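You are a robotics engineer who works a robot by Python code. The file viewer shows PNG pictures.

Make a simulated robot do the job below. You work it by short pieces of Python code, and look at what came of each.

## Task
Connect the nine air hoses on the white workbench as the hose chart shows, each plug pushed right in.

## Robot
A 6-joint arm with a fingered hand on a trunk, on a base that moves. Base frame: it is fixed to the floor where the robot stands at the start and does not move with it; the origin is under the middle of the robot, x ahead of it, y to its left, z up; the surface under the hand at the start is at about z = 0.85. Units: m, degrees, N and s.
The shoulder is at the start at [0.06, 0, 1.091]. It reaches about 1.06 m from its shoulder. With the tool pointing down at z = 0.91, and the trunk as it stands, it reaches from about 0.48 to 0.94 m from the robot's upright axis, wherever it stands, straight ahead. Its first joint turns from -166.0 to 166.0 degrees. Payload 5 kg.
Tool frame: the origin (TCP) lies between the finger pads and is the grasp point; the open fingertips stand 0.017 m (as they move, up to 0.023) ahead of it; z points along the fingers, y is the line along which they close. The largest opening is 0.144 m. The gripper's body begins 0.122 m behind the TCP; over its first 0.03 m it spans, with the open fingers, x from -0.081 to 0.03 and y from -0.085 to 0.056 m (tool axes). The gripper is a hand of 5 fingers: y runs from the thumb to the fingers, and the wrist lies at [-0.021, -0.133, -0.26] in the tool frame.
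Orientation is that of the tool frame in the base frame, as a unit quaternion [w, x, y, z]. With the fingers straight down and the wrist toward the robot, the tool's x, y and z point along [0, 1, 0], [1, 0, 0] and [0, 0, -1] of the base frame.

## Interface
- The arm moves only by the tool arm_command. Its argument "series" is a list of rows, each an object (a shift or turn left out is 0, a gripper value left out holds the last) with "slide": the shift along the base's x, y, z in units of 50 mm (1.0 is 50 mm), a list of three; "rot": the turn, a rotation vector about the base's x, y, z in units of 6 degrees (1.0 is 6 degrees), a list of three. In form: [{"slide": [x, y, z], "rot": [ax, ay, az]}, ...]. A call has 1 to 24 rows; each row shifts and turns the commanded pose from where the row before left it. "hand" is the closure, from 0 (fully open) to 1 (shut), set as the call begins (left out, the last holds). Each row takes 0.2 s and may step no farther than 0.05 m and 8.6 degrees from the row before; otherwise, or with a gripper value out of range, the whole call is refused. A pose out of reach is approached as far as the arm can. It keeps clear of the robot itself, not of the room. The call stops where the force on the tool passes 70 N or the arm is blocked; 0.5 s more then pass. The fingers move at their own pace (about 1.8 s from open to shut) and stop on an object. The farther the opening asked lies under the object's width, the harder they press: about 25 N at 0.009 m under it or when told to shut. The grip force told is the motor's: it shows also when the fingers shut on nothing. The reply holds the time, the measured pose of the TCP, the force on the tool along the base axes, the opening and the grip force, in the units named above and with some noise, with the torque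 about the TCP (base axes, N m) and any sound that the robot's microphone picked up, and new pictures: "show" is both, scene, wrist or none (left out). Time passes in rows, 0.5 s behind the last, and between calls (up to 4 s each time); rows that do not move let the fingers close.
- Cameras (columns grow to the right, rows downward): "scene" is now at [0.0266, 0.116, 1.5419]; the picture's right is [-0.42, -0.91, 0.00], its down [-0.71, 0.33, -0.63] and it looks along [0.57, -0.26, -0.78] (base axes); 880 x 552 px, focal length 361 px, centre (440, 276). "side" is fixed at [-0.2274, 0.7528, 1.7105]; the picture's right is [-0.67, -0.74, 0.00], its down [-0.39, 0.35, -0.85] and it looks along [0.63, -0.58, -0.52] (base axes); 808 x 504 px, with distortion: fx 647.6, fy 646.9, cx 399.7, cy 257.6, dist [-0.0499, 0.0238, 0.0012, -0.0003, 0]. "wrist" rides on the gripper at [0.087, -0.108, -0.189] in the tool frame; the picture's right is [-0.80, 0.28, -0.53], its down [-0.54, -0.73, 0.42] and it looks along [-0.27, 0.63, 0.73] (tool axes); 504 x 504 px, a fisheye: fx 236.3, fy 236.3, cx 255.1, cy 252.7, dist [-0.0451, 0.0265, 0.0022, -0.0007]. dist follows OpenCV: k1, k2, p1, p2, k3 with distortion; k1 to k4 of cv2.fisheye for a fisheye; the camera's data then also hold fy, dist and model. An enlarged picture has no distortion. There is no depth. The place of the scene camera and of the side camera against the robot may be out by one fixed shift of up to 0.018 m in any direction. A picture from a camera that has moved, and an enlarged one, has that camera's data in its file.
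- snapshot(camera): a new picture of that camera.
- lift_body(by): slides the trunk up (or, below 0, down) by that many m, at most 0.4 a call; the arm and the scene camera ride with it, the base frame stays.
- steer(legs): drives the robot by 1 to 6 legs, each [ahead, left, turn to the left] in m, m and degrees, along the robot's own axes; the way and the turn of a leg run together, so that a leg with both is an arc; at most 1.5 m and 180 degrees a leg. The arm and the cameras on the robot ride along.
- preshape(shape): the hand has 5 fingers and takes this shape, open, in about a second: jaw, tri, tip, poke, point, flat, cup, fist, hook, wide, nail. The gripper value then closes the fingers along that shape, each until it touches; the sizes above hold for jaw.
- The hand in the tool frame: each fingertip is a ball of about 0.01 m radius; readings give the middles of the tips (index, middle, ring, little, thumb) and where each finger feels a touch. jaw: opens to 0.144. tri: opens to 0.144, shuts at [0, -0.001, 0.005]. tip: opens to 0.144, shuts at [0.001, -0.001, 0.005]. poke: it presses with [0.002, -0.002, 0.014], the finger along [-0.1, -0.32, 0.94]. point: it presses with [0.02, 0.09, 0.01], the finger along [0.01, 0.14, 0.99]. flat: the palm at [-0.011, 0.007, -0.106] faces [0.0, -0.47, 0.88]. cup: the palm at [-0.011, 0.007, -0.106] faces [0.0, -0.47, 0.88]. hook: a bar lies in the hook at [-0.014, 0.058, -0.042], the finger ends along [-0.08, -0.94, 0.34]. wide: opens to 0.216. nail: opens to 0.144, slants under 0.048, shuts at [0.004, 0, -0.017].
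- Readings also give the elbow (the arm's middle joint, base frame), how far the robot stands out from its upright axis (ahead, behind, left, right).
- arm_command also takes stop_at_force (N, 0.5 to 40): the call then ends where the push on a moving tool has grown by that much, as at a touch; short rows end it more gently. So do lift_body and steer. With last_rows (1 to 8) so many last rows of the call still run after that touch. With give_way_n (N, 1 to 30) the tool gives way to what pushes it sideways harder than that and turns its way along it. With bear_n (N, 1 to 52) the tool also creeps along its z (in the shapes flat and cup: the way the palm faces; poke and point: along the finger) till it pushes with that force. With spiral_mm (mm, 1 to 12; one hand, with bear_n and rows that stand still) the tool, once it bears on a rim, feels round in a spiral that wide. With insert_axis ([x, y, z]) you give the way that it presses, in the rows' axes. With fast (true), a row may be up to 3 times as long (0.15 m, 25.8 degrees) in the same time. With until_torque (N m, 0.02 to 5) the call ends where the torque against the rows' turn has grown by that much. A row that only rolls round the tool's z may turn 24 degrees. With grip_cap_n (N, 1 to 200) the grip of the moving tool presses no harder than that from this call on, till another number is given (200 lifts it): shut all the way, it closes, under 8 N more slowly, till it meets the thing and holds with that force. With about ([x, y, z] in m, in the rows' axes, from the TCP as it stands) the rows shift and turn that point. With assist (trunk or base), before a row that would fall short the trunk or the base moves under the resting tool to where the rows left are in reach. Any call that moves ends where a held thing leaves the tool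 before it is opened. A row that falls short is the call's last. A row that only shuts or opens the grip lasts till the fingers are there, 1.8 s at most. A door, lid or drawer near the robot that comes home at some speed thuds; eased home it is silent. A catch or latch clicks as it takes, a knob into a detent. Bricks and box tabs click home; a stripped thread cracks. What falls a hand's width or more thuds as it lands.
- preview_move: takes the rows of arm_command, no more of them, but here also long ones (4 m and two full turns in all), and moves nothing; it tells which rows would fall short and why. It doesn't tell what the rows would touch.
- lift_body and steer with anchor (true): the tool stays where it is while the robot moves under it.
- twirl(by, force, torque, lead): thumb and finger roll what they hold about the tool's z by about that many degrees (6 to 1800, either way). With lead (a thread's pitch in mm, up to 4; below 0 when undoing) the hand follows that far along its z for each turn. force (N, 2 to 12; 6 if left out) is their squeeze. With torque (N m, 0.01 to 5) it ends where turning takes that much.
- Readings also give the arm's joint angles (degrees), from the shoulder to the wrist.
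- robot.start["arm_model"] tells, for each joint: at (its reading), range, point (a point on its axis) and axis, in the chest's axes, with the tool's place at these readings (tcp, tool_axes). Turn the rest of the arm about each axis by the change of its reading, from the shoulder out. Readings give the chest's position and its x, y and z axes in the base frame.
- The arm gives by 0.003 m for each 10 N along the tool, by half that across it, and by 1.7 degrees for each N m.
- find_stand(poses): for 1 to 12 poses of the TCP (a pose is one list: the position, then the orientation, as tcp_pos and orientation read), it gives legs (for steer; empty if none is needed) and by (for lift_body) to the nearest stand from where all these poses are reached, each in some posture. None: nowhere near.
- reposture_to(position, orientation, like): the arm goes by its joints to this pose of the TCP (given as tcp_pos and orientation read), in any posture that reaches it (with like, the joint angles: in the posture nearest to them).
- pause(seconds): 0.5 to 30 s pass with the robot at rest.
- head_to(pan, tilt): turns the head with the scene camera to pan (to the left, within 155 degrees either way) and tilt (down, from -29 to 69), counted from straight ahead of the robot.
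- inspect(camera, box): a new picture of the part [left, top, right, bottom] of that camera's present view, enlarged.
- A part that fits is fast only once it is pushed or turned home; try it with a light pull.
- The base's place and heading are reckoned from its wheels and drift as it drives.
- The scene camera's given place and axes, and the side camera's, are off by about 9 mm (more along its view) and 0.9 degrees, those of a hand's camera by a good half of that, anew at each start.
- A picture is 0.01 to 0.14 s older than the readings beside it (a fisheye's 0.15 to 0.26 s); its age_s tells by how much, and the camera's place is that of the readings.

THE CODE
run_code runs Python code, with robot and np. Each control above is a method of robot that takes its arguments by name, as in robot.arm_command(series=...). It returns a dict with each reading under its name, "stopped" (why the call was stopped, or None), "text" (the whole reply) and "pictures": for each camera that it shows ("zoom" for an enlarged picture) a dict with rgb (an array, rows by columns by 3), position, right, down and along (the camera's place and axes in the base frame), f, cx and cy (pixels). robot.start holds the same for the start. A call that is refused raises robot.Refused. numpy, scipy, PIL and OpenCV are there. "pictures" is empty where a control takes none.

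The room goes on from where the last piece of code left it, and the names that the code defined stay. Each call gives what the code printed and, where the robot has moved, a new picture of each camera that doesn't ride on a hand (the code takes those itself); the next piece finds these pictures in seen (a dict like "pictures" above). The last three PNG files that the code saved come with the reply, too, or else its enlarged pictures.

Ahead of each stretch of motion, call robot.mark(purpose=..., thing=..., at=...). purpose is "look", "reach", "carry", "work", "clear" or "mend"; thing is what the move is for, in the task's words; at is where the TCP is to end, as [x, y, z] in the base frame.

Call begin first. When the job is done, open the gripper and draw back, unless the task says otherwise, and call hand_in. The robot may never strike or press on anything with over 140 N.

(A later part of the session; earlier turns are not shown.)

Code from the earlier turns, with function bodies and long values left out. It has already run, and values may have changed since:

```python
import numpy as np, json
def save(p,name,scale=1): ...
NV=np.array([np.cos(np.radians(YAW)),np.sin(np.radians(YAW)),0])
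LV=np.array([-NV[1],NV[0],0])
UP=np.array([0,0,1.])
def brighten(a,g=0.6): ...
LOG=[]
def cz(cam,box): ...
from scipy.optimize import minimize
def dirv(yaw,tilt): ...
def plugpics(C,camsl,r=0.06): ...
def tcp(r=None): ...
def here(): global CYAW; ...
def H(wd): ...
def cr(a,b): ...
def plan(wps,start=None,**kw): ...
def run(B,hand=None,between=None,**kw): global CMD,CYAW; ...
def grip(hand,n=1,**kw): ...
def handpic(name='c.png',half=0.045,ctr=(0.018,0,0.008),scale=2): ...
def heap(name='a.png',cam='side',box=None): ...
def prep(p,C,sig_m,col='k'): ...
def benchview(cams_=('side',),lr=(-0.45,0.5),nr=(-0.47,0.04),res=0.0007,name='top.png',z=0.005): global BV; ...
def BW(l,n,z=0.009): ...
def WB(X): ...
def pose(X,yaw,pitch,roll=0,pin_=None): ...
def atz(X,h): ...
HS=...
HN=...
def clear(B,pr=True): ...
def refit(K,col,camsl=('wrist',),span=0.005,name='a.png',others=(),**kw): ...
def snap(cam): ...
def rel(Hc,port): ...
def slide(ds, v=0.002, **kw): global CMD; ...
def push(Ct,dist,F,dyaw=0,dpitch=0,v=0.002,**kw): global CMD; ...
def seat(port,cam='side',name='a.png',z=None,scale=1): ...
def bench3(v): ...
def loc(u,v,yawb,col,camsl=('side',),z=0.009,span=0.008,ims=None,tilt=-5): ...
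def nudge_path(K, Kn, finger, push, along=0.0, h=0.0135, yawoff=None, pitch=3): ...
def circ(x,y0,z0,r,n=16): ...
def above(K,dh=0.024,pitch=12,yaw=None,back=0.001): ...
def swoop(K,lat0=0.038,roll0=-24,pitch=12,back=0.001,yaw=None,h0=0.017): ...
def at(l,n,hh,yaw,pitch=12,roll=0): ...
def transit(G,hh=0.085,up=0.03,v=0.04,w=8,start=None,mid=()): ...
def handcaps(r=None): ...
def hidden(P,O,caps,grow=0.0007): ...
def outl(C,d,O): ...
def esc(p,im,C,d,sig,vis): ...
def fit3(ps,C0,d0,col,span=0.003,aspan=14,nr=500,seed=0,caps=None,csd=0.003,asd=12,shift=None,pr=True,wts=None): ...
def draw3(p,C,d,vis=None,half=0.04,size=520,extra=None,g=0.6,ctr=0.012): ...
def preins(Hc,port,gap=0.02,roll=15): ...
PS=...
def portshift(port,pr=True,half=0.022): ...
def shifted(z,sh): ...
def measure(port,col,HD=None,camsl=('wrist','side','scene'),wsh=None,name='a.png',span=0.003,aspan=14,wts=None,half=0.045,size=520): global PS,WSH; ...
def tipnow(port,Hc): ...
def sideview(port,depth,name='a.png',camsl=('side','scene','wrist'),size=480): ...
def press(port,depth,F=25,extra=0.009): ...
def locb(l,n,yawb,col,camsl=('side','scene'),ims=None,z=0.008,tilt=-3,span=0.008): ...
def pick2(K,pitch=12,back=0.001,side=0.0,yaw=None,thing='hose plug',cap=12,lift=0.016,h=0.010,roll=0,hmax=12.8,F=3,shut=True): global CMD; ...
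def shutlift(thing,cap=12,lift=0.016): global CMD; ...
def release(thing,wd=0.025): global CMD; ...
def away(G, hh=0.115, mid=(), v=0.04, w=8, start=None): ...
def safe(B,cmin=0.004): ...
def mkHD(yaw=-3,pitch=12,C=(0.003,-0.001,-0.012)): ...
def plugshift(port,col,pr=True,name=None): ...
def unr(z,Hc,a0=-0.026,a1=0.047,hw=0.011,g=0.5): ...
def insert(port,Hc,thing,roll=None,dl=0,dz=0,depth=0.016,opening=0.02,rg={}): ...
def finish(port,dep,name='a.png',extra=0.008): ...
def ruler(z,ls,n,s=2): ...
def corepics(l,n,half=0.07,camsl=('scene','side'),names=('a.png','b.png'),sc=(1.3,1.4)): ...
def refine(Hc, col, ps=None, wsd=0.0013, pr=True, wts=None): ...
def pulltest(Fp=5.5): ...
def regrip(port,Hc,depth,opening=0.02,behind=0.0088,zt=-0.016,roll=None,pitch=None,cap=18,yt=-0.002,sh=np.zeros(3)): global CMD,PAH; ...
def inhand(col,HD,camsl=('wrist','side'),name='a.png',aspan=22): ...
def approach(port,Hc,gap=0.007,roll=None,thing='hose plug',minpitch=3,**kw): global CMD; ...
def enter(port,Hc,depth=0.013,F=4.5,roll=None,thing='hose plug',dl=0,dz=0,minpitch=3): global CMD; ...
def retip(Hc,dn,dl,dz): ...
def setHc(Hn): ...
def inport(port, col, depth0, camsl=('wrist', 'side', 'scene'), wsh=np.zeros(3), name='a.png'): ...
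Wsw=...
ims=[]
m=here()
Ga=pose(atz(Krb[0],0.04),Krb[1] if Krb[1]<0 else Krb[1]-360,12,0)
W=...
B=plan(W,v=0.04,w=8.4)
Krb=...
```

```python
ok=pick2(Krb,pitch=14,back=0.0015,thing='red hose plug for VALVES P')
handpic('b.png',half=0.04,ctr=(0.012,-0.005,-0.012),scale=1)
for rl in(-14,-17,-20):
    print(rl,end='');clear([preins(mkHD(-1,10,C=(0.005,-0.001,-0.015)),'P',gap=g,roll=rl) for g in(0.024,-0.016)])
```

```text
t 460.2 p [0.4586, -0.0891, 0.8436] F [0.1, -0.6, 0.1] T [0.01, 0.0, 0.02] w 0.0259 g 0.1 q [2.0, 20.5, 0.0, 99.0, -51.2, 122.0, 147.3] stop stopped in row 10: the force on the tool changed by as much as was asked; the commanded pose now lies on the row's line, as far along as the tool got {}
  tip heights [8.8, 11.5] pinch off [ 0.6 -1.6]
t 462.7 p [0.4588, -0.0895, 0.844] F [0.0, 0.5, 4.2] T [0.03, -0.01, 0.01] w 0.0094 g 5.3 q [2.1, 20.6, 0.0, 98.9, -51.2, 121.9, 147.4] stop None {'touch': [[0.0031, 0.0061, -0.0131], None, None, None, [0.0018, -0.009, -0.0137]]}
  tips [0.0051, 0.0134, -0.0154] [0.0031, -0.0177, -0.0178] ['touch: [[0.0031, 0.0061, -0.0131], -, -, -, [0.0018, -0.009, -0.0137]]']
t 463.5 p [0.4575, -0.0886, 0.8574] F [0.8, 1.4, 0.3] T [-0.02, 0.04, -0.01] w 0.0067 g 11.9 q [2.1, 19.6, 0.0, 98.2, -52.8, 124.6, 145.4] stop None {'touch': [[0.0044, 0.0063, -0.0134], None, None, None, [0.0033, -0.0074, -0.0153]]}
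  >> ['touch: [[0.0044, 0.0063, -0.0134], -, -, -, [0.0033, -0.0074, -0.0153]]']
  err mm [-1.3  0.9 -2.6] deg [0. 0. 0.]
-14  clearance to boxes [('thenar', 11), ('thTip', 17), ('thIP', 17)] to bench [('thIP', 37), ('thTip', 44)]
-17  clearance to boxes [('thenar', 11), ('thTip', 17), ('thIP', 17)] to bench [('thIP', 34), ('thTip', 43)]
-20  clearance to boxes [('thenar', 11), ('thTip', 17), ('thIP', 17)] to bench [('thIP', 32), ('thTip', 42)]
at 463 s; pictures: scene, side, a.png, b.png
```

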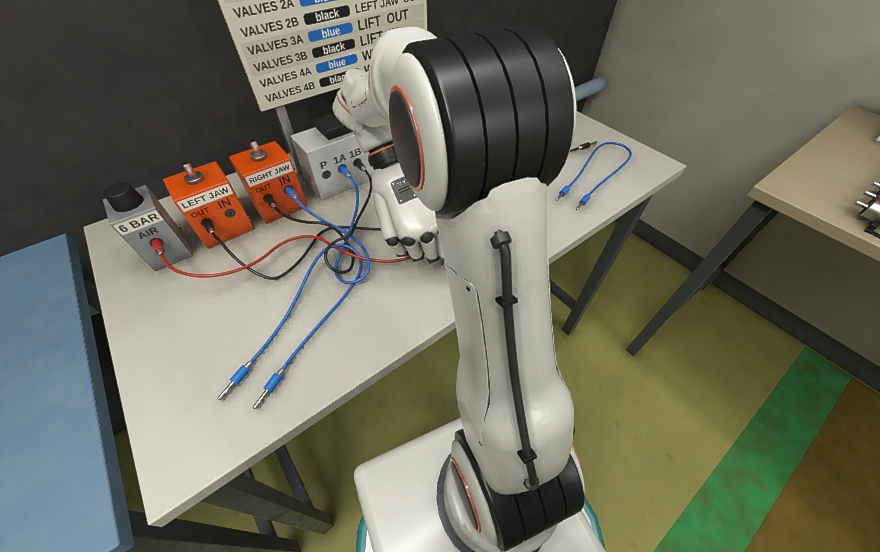

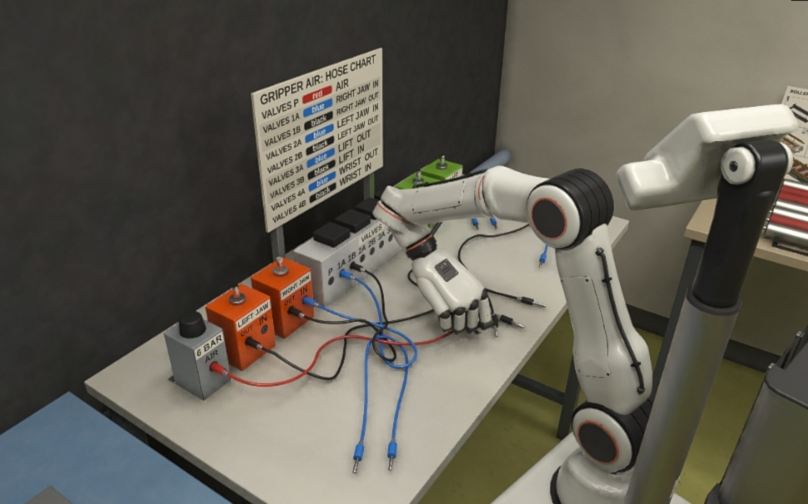

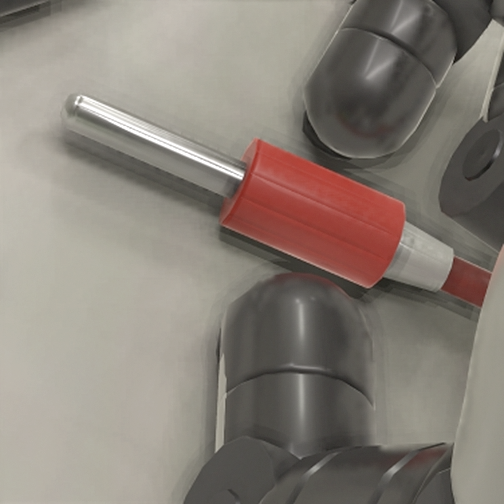

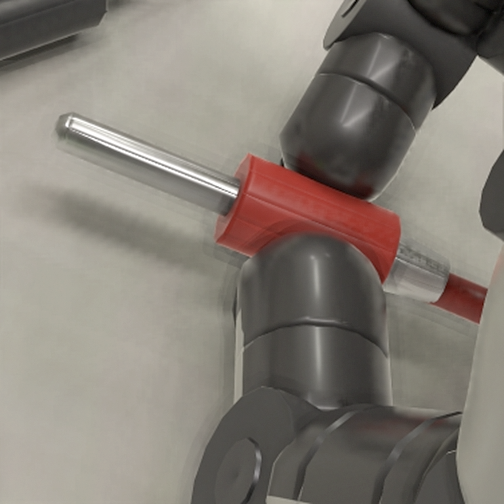

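```python
HD=mkHD(-1,11,C=(0.005,-0.001,-0.014))
G=preins(HD,'P',gap=0.024,roll=-17)+[0,0,0.002,0,0,0];print(G)
W=[at(-0.112,-0.278,0.045,-88,16,0),at(-0.118,-0.215,0.085,-62,18,-3),at(-0.075,-0.135,0.118,-22,18,-8),at(-0.015,-0.09,0.115,6,16,-13),G+np.r_[-0.006*NV+0.022*UP,0,1,1],G]
B=plan(W,v=0.016,w=4.5)
if safe(B):
    robot.mark(purpose='carry',thing='red hose plug to VALVES P',at=G[:3].tolist())
    r=run(B,grip_cap_n=17)
    sh,sc,s1=plugshift('RJI','b',name='b.png');sh2,sc2,s2=plugshift('1A','b',name='c.png')
    Hc=measure('P','r',HD,camsl=('wrist','side','scene'),wsh=sh if sc>0.4 else np.zeros(3))
```

```text
[  0.6602   0.0387   0.897   12.1343  11.3057 -16.9973]
rows 29 end q [-24.  20.   0.  99. -84.  89. 102.] err 0.0000 margins [140.  96.  47.  80.  34.  27.] j6min 89 maxstep 3.0 wrist n max -0.101
  clearance to boxes [('cam', 47), ('thenar', 53), ('thTip', 57)] to bench [('thIP', 15), ('thTip', 15)]
PREVIEW: every row is in reach
t 466.8 p [0.5843, -0.0803, 0.9419] F [-1.0, 1.4, 0.1] T [-0.06, 0.0, 0.01] w 0.0059 g 17.7 q [-10.7, 19.1, 0.0, 89.8, -79.0, 118.9, 110.2] stop None {'touch': [[0.0045, 0.0059, -0.0146], None, None, None, [0.0034, -0.0085, -0.0151]]}
  >> ['touch: [[0.0045, 0.0059, -0.0146], -, -, -, [0.0034, -0.0085, -0.0151]]']
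t 470.2 p [0.661, 0.0389, 0.8934] F [0.5, -0.2, -0.6] T [0.0, -0.01, 0.02] w 0.0058 g 16.7 q [-24.3, 19.8, 0.0, 99.6, -84.3, 88.4, 103.0] stop None {'touch': [[0.0042, 0.0065, -0.0136], None, None, None, [0.0031, -0.0088, -0.0146]]}
  >> ['touch: [[0.0042, 0.0065, -0.0136], -, -, -, [0.0031, -0.0088, -0.0146]]']
  err mm [ 0.8  0.2 -3.6] deg [-0.12  0.43 -0.04]
plugshift RJI n -0.5 s -0.1 score 0.69 n,l,z [-0.5 -0.1  0.1]
plugshift 1A n -0.3 s 0.4 score 0.80 n,l,z [-0.3  0.2 -0.3]
fit3 C [ 0.0048 -0.0014 -0.0111] yaw -3.4 pitch 12.3 scores [0.69, 0.13, 0.0] alt []
  tip n,l,z [-23.    1.   -5.5] axis yaw 1.9 tilt -1.6
at 470 s; pictures: scene, side, b.png, c.png, a.png
```

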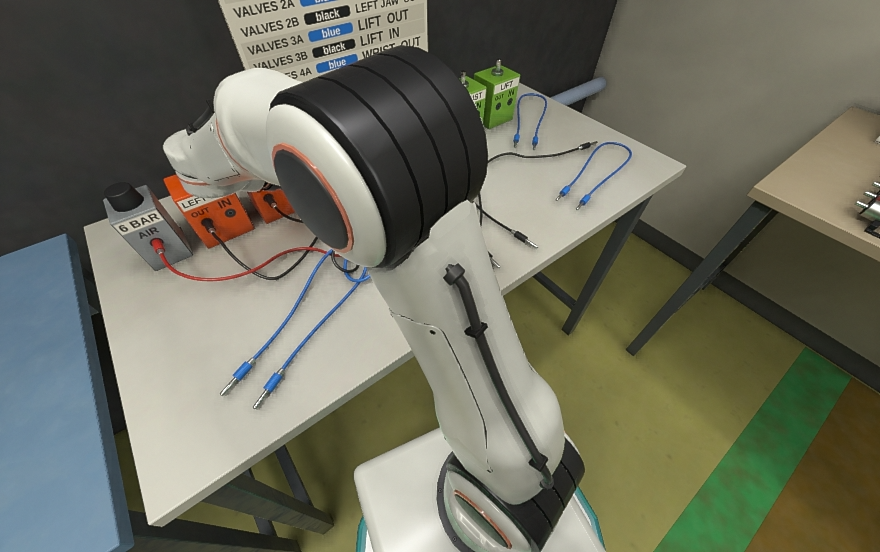

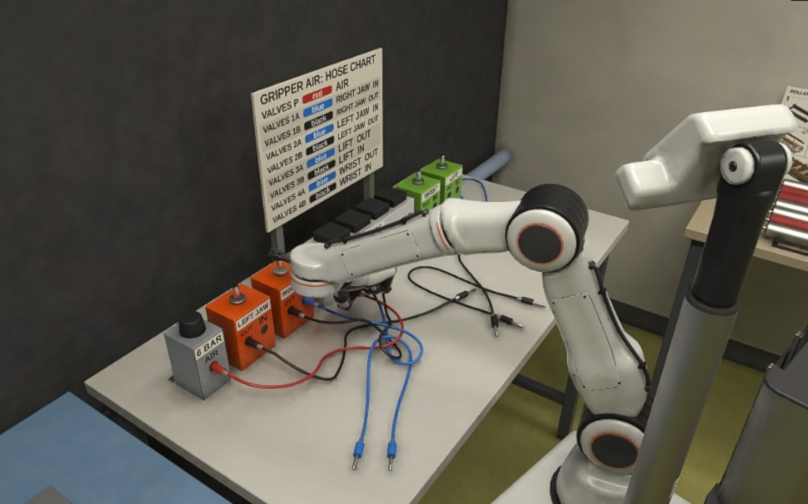

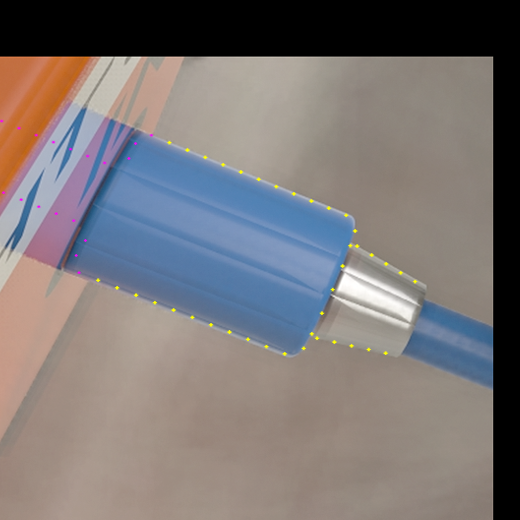

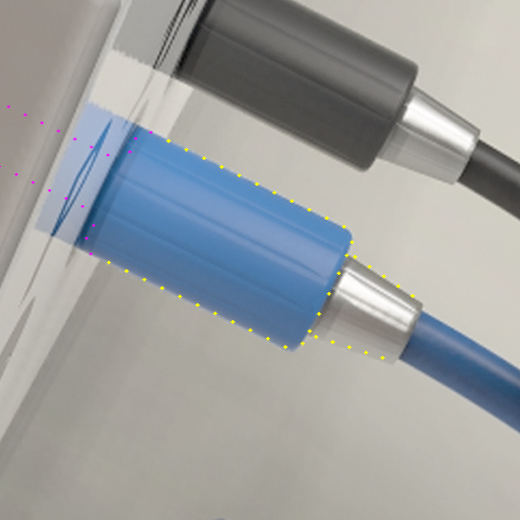

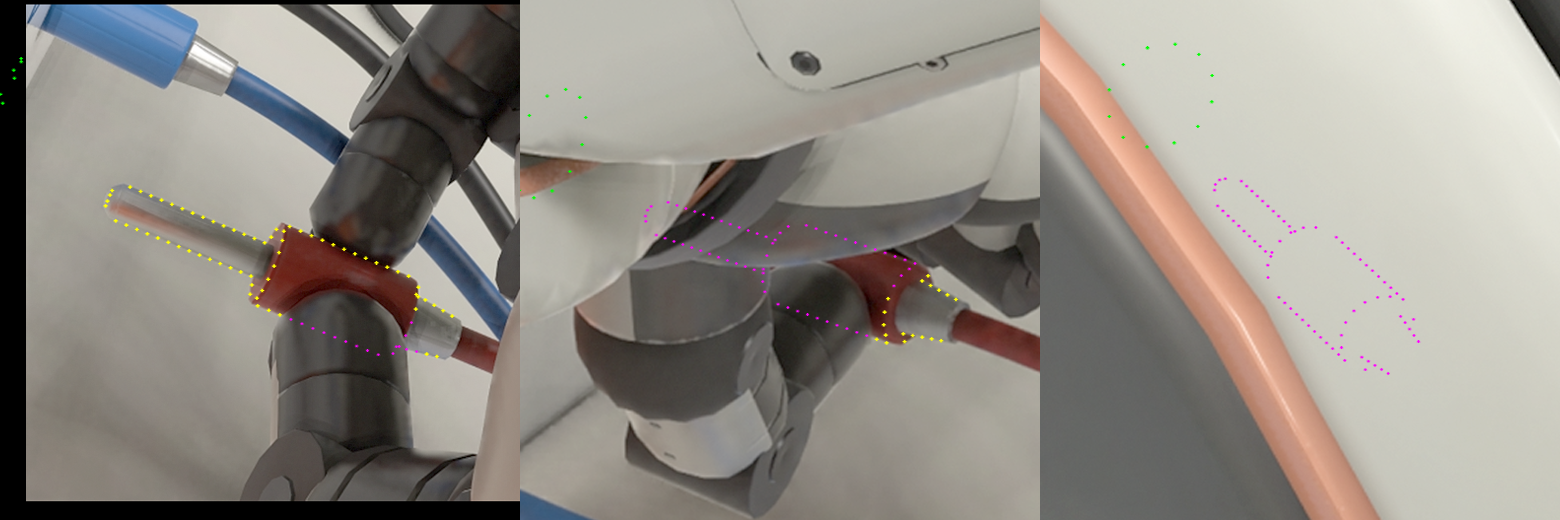

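```python
zw=PS[0];ray_=Hc['tipw']-zw['position'];ray_/=np.linalg.norm(ray_);print('ray n,l,z',np.array([NV,LV,UP])@ray_)
caps=handcaps();im3=prep(zw,Hc['Cw'],0.00022,'r');vis=~hidden(outl(Hc['Cw'],Hc['dw'],zw['position'])[0],zw['position'],caps)
sd=cr(Hc['dw'],ray_);sd/=np.linalg.norm(sd);p,R=tcp()
def hyp(a,b,x):
    rc=Hc['Cw']-zw['position'];rc/=np.linalg.norm(rc)
    C=Hc['Cw']+a*0.001*rc+x[0]*0.001*Hc['dw']+x[1]*0.001*sd;T=Hc['tipw']+b*0.001*ray_+x[2]*0.001*sd;d=T-C;d/=np.linalg.norm(d);return C,d
for a in(-3,-1.5,0,1.5):
    row=[]
    for b in(-6,-4,-2,0,2,4,6):
        q=minimize(lambda x:-esc(zw,im3,*hyp(a,a+b,x),0.00028,vis),np.zeros(3),method='Nelder-Mead',options=dict(initial_simplex=np.vstack([np.zeros(3),np.eye(3)*0.4]),xatol=0.02,fatol=1e-4))
        C,d=hyp(a,a+b,q.x);dt=R.T@d;row.append('%.3f(%.0f/%.0f)'%(-q.fun,np.degrees(np.arcsin(dt[1])),np.degrees(np.arctan2(dt[2],dt[0]))))
    print(a,(R.T@(C-p)).round(4),' '.join(row))
save(unr(zw,Hc),'a.png')
```

```text
ray n,l,z [-0.0542 -0.7247 -0.6869]
-3 [ 0.006  -0.0031 -0.0134] 0.535(-7/5) 0.546(-6/7) 0.548(-4/10) 0.572(-3/12) 0.564(-2/14) 0.549(-0/17) 0.515(1/19)
-1.5 [ 0.0056 -0.0023 -0.0121] 0.536(-7/5) 0.544(-6/7) 0.565(-4/10) 0.578(-3/12) 0.567(-2/14) 0.550(-0/17) 0.522(1/19)
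0 [ 0.0052 -0.0016 -0.0109] 0.544(-7/5) 0.545(-6/7) 0.572(-4/10) 0.580(-3/12) 0.569(-2/14) 0.528(-0/17) 0.522(1/19)
1.5 [ 0.0047 -0.0009 -0.0097] 0.549(-7/5) 0.546(-6/8) 0.574(-4/10) 0.578(-3/12) 0.567(-2/15) 0.528(-0/17) 0.520(1/19)
at 470 s; pictures: a.png
```

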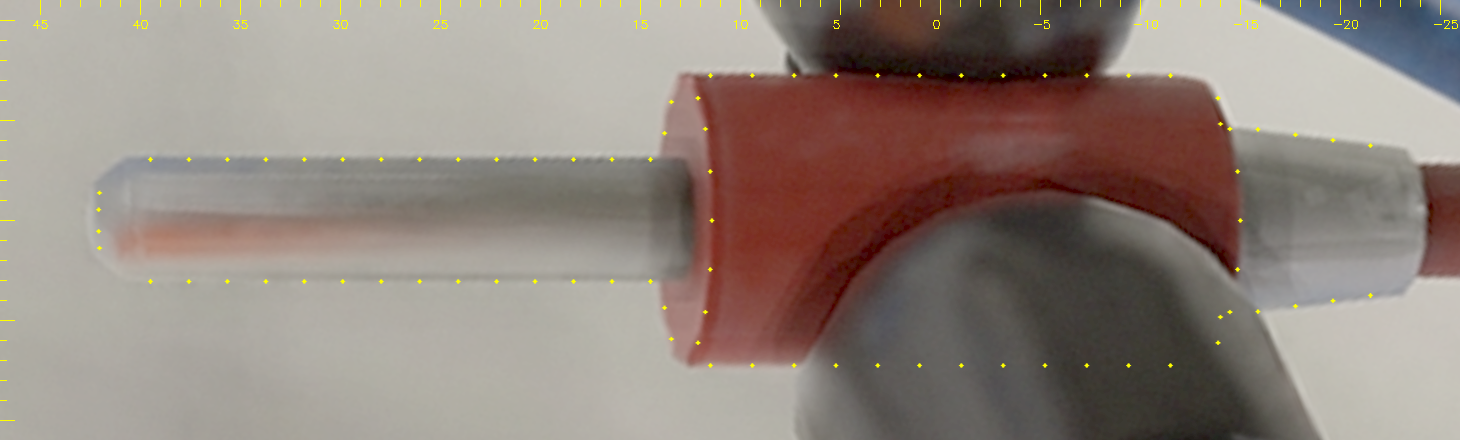

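```python
Hm=setHc(dict(Hc,Cw=Hc['Cw']-0.0007*ray_,dw=(lambda d:d/np.linalg.norm(d))(Hc['tipw']-(Hc['Cw']-0.0007*ray_))));Hm['e']=rel(Hm,'P')
e=enter('P',Hm,depth=0.015,F=5.5,roll=-18,thing='red hose plug',dz=-0.0005)
sideview('P',e[0]/1000,camsl=('side','wrist'))
```

```text
tip n,l,z [-22.9   1.   -5.6] axis yaw 1.2 tilt -2.2
t 473.3 p [0.6942, 0.046, 0.8998] F [0.5, 0.5, 0.3] T [-0.01, -0.02, -0.04] w 0.0056 g 16.9 q [-24.0, 24.5, 0.0, 92.8, -85.8, 90.3, 102.7] stop stopped in row 12: the force on the tool changed by as much as was asked; the commanded pose now lies on the row's line, as far along as the tool got {'touch': [[0.0056, 0.0057, -0.0138], None, None, None, [0.0035, -0.0079, -0.0153]]}
  >> ['touch: [[0.0056, 0.0057, -0.0138], -, -, -, [0.0035, -0.0079, -0.0153]]']
  tip n,l,z [10.8 -0.5  2.2] F n,l,z [0.6 0.4 0.3]
at 473 s; pictures: scene, side, a.png
```

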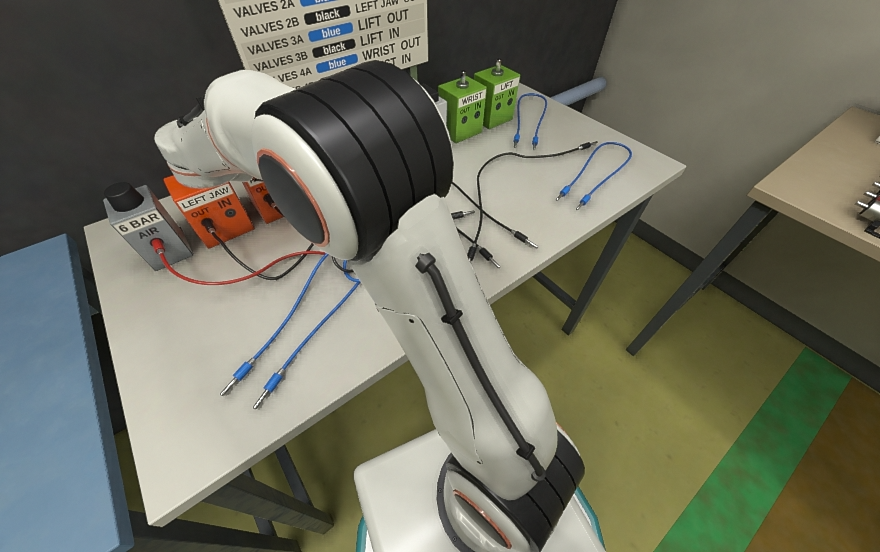

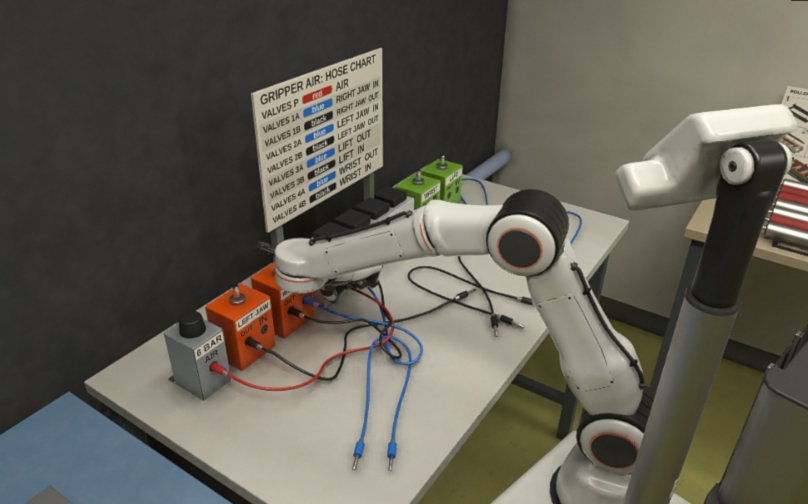

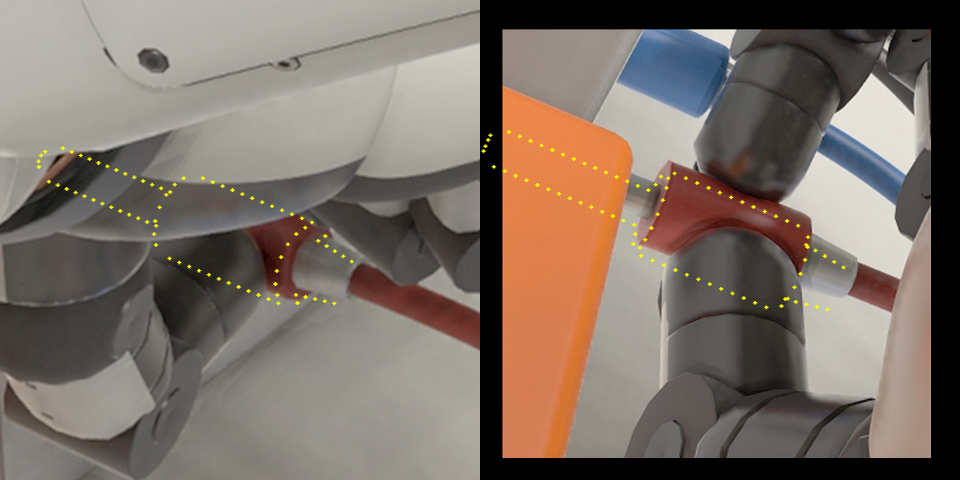

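```python
r=slide([(0.0005,0.0004,-0.002),(0.006,0,0)],v=0.002,stop_at_force=8)
e=tipnow('P',Hm);clear([here()])
sideview('P',e[0]/1000,camsl=('side','wrist'))
```

```text
t 475.0 p [0.6962, 0.0472, 0.8993] F [0.5, -0.2, 1.2] T [-0.03, 0.03, -0.03] w 0.0058 g 17.2 q [-24.0, 25.0, 0.0, 92.3, -85.8, 90.3, 102.7] stop stopped in row 5: the force on the tool changed by as much as was asked; the commanded pose now lies on the row's line, as far along as the tool got {'touch': [[0.0044, 0.0055, -0.0144], None, None, None, [0.003, -0.0079, -0.0158]]}
  >> ['touch: [[0.0044, 0.0055, -0.0144], -, -, -, [0.003, -0.0079, -0.0158]]']
  moved n,l,z [ 2.2  0.7 -0.5] F n,l,z [ 0.4 -0.3  1.2]
  tip n,l,z [13.   0.2  1.8] F n,l,z [ 0.4 -0.3  1.2]
  clearance to boxes [('thenar', 17), ('thIP', 20), ('thTip', 20)] to bench [('thIP', 39), ('thTip', 48)]
at 475 s; pictures: scene, side, a.png
```

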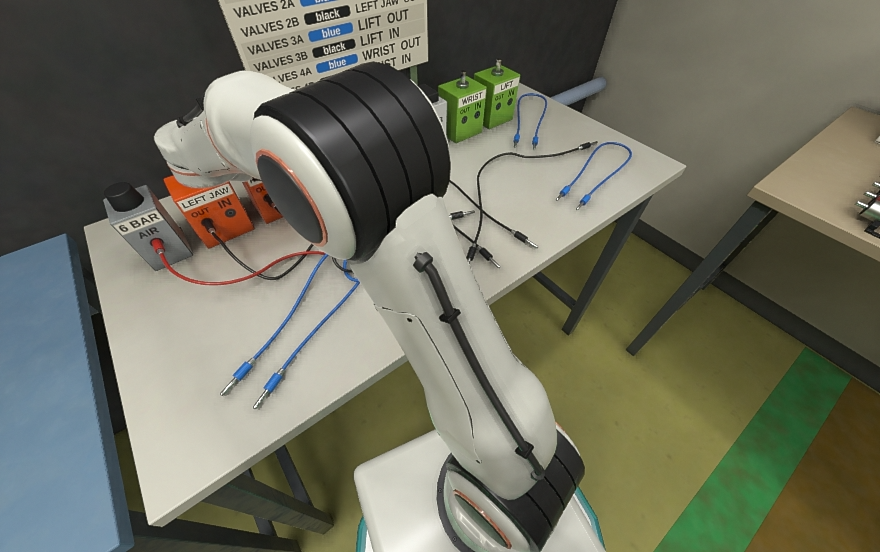

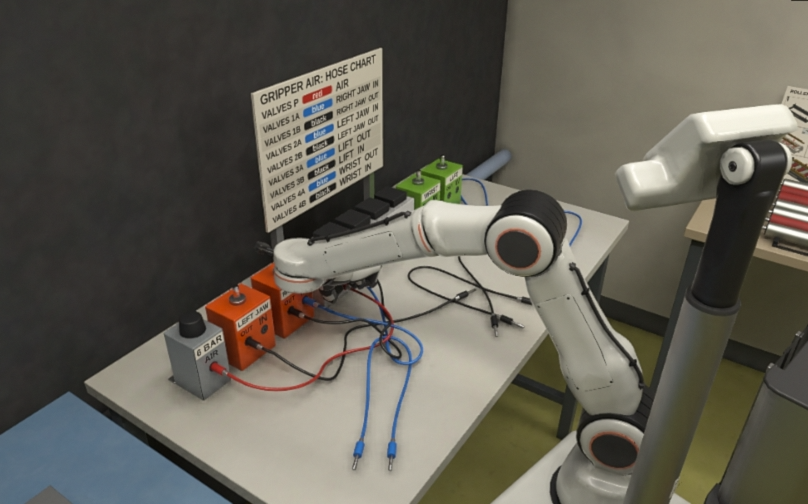

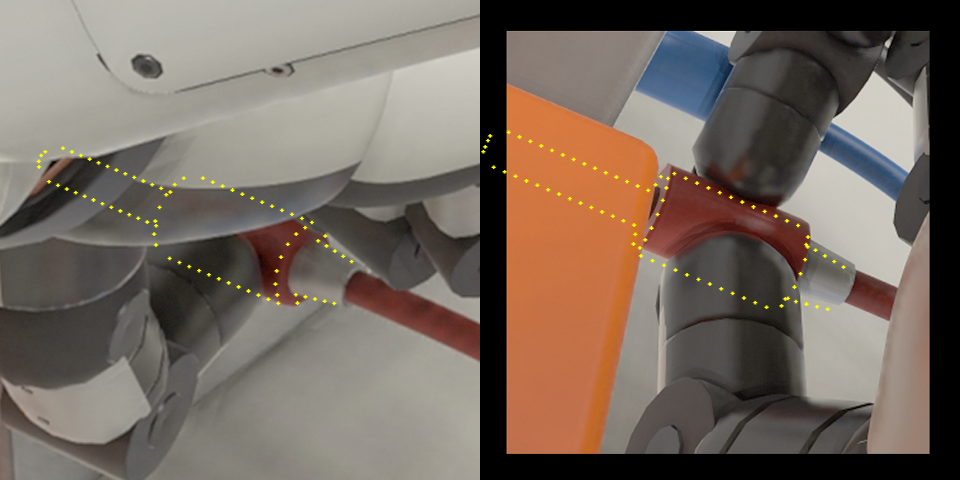

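```python
z=snap('wrist');save(brighten(z['rgb'],0.7),'a.png',1.8)
z=cz('side',[255,220,420,330]);save(brighten(z['rgb'],0.7),'b.png',1.3)
handpic('c.png',half=0.035,ctr=(0.006,0.03,-0.02),scale=1.6)
p,R=tcp()
for nm,hs in zip(HN,HS):
    X=WB(p+R@hs[:3]);print(nm,(X*1000).round(0),hs[3]*1000)
print(LOG[-1].get('text')[-600:])
```

```text
cam [157.  17. 211.] 28.0
thIP [ 49. -34.  53.] 14.0
thTip [ 21. -31.  59.] 11.5
ixTip [-19. -32.  71.] 9.5
ixDIP [-41. -36.  87.] 11.0
ixPIP [-47. -41. 120.] 12.0
thMCP [ 63. -38.  89.] 15.0
thenar [ 62. -41. 119.] 24.0
ixMCP [ -8. -44. 154.] 18.0
palm [ 54. -55. 164.] 28.0
flange [129. -90. 195.] 42.0
wrist [ 201. -103.  244.] 60.0
mid [-36. -64. 111.] 12.0
ring [-30. -86. 109.] 12.0
lit [ -23. -113.  112.] 12.0
lit2 [  16. -112.  103.] 12.0
0.0079, -0.0158]]
joint angles: [-24.0, 25.0, 0.0, 92.3, -85.8, 90.3, 102.7]
elbow: [0.2301, 0.0751, 1.2475]
joints allow a turn about the tool's z of: [130.0, -80.0]
trunk travel left (down, up): [-0.352, 0.238]
robot x, y, heading: [0.001, 0.0022, -0.2]
stands out: [0.715, 0.319, 0.319, 0.319]
chest position: [0.0021, 0.0005, 0.942]
chest axes: [[1.0, 0.0001, -0.0011], [-0.0001, 1.0, -0.0009], [0.0011, 0.0009, 1.0]]
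head pan, tilt: [-24.7, 51.1]
stopped in row 5: the force on the tool changed by as much as was asked; the commanded pose now lies on the row's line, as far along as the tool got
at 475 s; pictures: a.png, b.png, c.png
```

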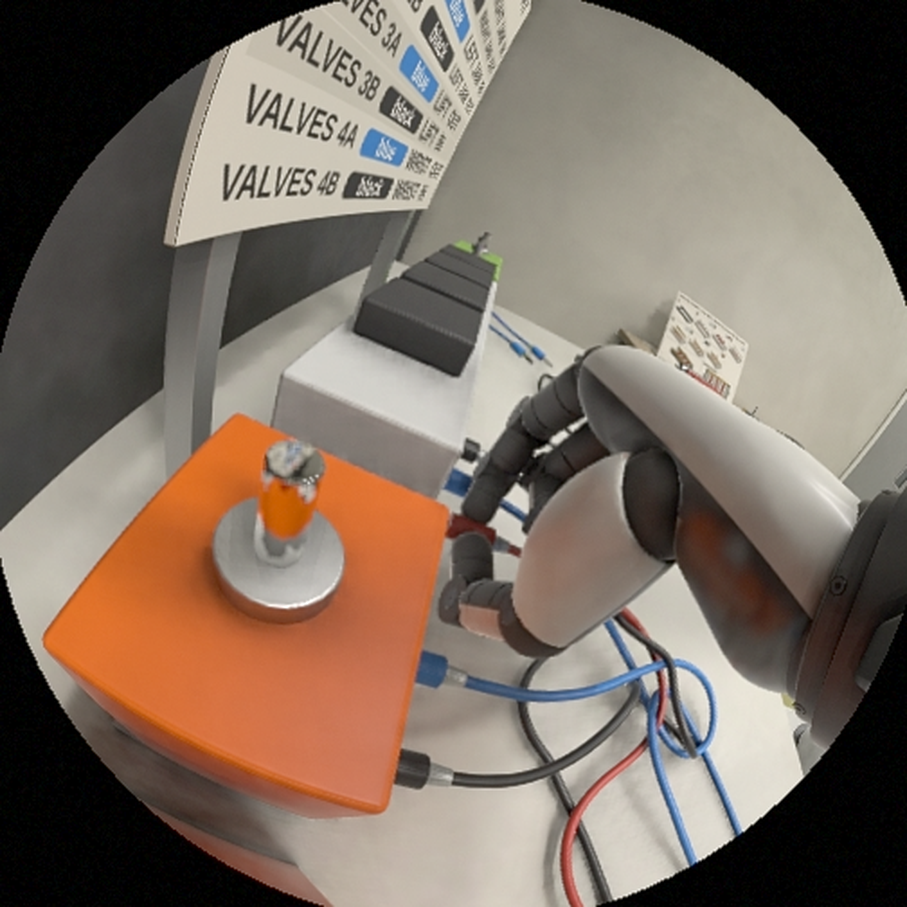

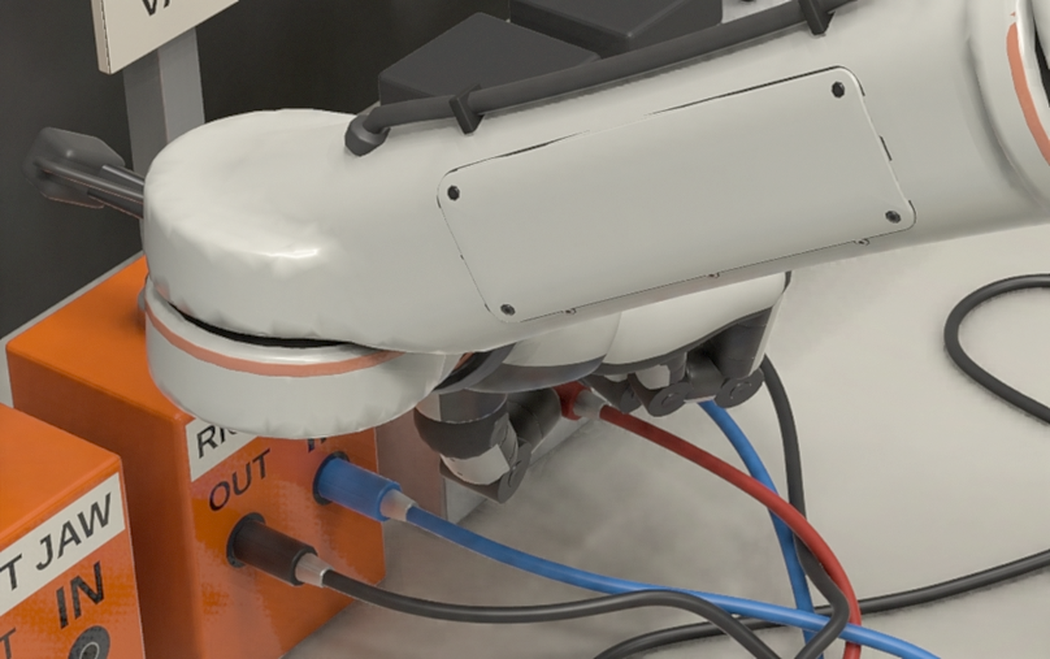

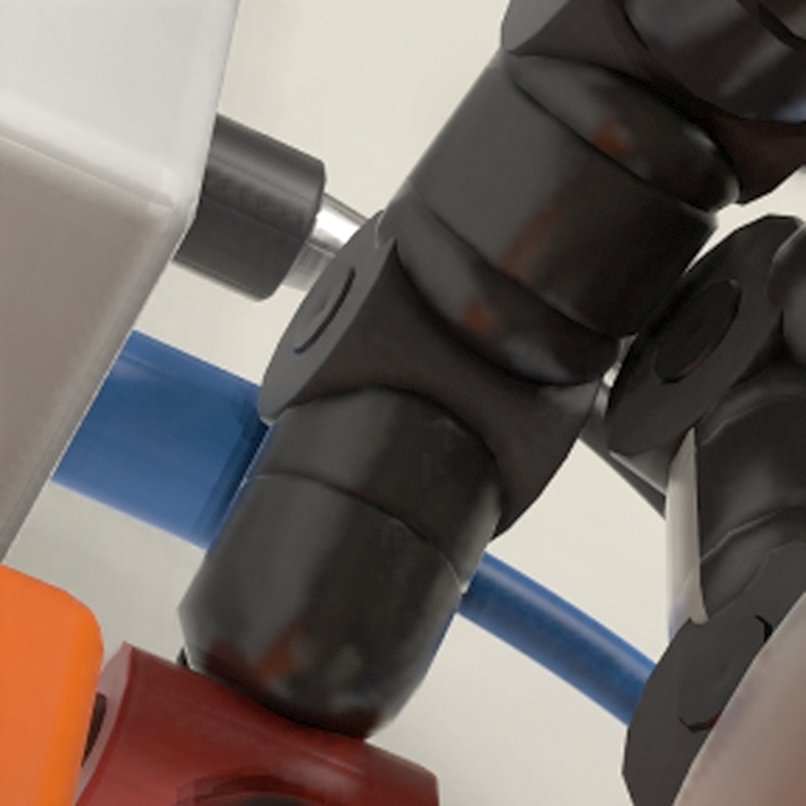

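```python
dep=0.0128
r=regrip('P',Hm,dep,zt=-0.0162,roll=-15)
sideview('P',dep,name='b.png',camsl=('side','wrist'))
```

```text
t 477.2 p [0.677, 0.0426, 0.8916] F [0.6, 1.1, 0.1] T [-0.03, -0.01, 0.06] w 0.0206 g 0.0 q [-23.3, 20.6, 0.0, 98.4, -82.9, 84.8, 104.9] stop None {}
  err mm [-0.4  0.9 -1.5] deg [-0.05  0.04 -0.45]
t 478.9 p [0.6765, 0.0423, 0.8912] F [-2.1, -1.2, 0.6] T [-0.03, 0.01, -0.05] w 0.0019 g 18.4 q [-23.3, 20.6, 0.0, 98.4, -82.9, 85.0, 104.9] stop None {'touch': [[0.0068, 0.0027, -0.0167], None, None, None, [0.0046, -0.0046, -0.0191]]}
  tips [0.0062, 0.0095, -0.0156] [0.0051, -0.0135, -0.018] ['touch: [[0.0068, 0.0027, -0.0167], -, -, -, [0.0046, -0.0046, -0.0191]]']
  port axis in tool [ 0.005  -0.0006 -0.0177]
at 479 s; pictures: scene, side, b.png
```

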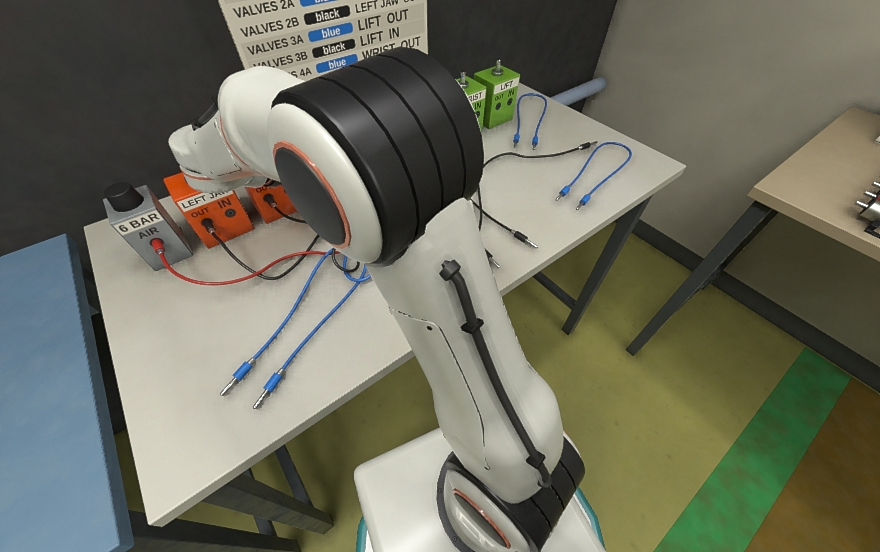

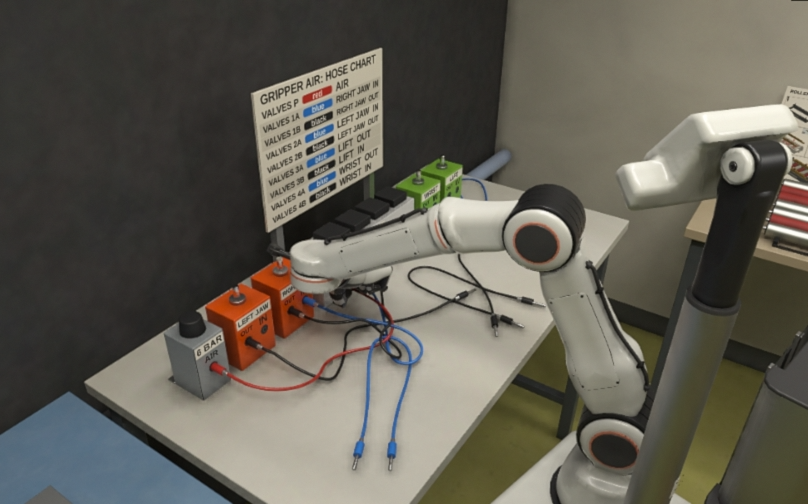

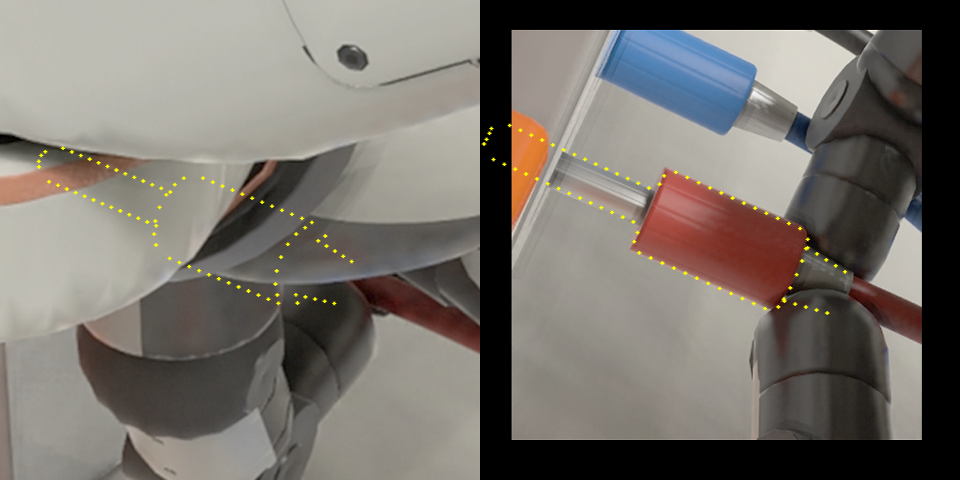

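```python
sn=finish('P',dep,extra=0.008)
```

```text
t 481.1 p [0.6953, 0.047, 0.8929] F [-23.1, -3.0, 1.9] T [-0.13, -0.46, -0.14] w 0.0021 g 17.8 q [-23.1, 23.9, 0.0, 93.9, -83.3, 86.1, 103.8] stop None {'touch': [[0.0084, 0.0042, -0.0177], None, None, None, [0.0023, -0.0049, -0.0187]], 'heard': 'snap'}
  >> ['touch: [[0.0084, 0.0042, -0.0177], -, -, -, [0.0023, -0.0049, -0.0187]]', 'heard: snap']
  err mm [-5.2 -0.9  1.7] deg [-0.67  0.41 -0.31]
  moved n,l,z [19.3  0.4  1.7] F n,l,z [-23.2   2.3   1.9]
  pinch n -32.3
snap True
t 482.5 p [0.6927, 0.0445, 0.8937] F [8.5, 3.4, -0.8] T [-0.14, 0.13, -0.1] w 0.0015 g 17.8 q [-23.1, 22.7, 0.0, 95.3, -83.2, 85.5, 103.6] stop None {'touch': [[0.0072, 0.0024, -0.0173], None, None, None, [0.0042, -0.0044, -0.0174]]}
  >> ['touch: [[0.0072, 0.0024, -0.0173], -, -, -, [0.0042, -0.0044, -0.0174]]']
  err mm [10.   0.4  0.8] deg [ 0.86 -0.34 -0.08]
  moved n,l,z [-3.1 -1.8  0.8] F n,l,z [ 9.1  1.4 -0.8]
pull 9.1
at 483 s; pictures: scene, side, a.png
```

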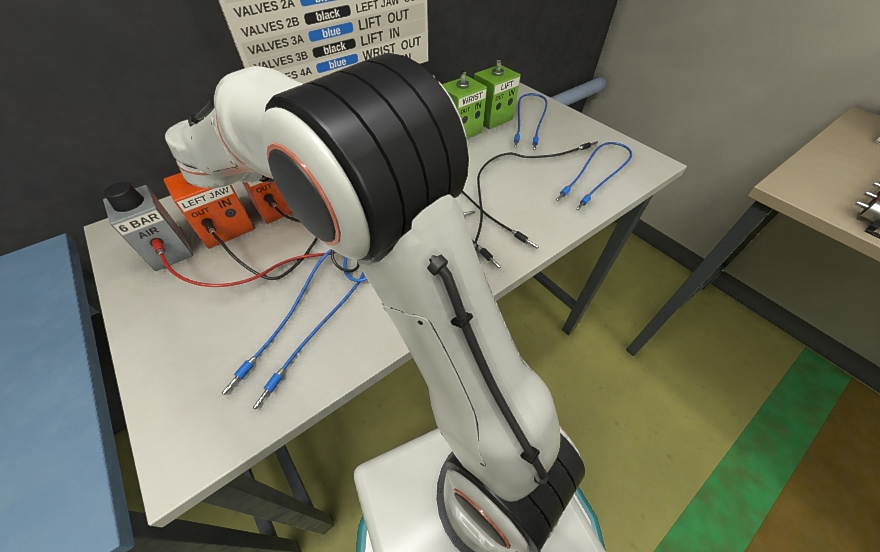

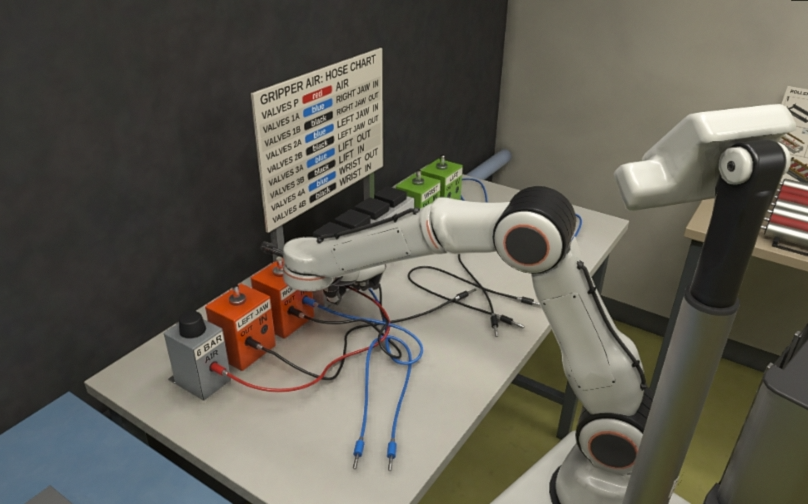

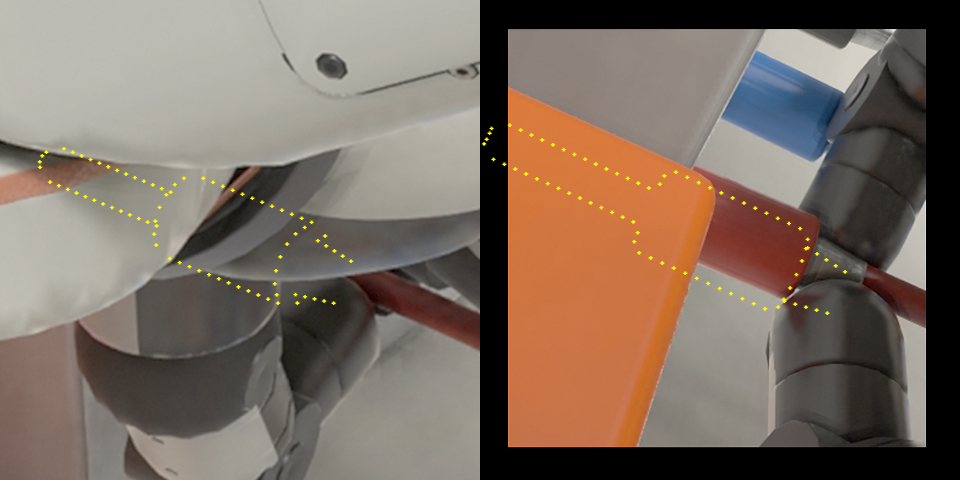

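```python
release('red hose plug in VALVES P')
ims=[];Kb1a=locb(0.308,-0.308,120,'b',ims=ims,span=0.012);Kb1b=locb(0.275,-0.35,121,'b',ims=ims,span=0.012);save(np.hstack(ims),'b.png',1.2)
d=Kb1a[0]-Kb1b[0];print('b1a ahead %.1f left %.1f'%(d@dirv(Kb1b[1],0)*1000,d@dirv(Kb1b[1]+90,0)*1000))
z=heap('a.png',box=[300,290,450,400])
z=plugpics(BW(0.06,-0.19,0.03),['wrist'],0.08)[0];save(brighten(z['rgb'],0.7),'c.png',1.6)
```

```text
t 485.3 p [0.6918, 0.0473, 0.8923] F [-1.2, 2.2, 3.3] T [-0.12, 0.0, 0.01] w 0.0272 g 0.1 q [-23.3, 23.1, 0.0, 94.8, -83.5, 86.2, 103.1] stop None {'touch': [[0.0015, 0.0352, -0.0103], None, None, None, None]}
  tips [0.0029, 0.0239, -0.0161] [0.0029, -0.0244, -0.018] ['touch: [[0.0015, 0.0352, -0.0103], -, -, -, -]']
loc [0.3611 0.2872 0.8571] yaw 130.1 tilt -0.1 score 0.68 bench [ 0.305  -0.3031  0.0063]
loc [0.3215 0.2493 0.8572] yaw 133.4 tilt -0.2 score 0.66 bench [ 0.2771 -0.3503  0.0064]
b1a ahead 0.4 left -54.8
at 485 s; pictures: scene, side, b.png, a.png, c.png
```

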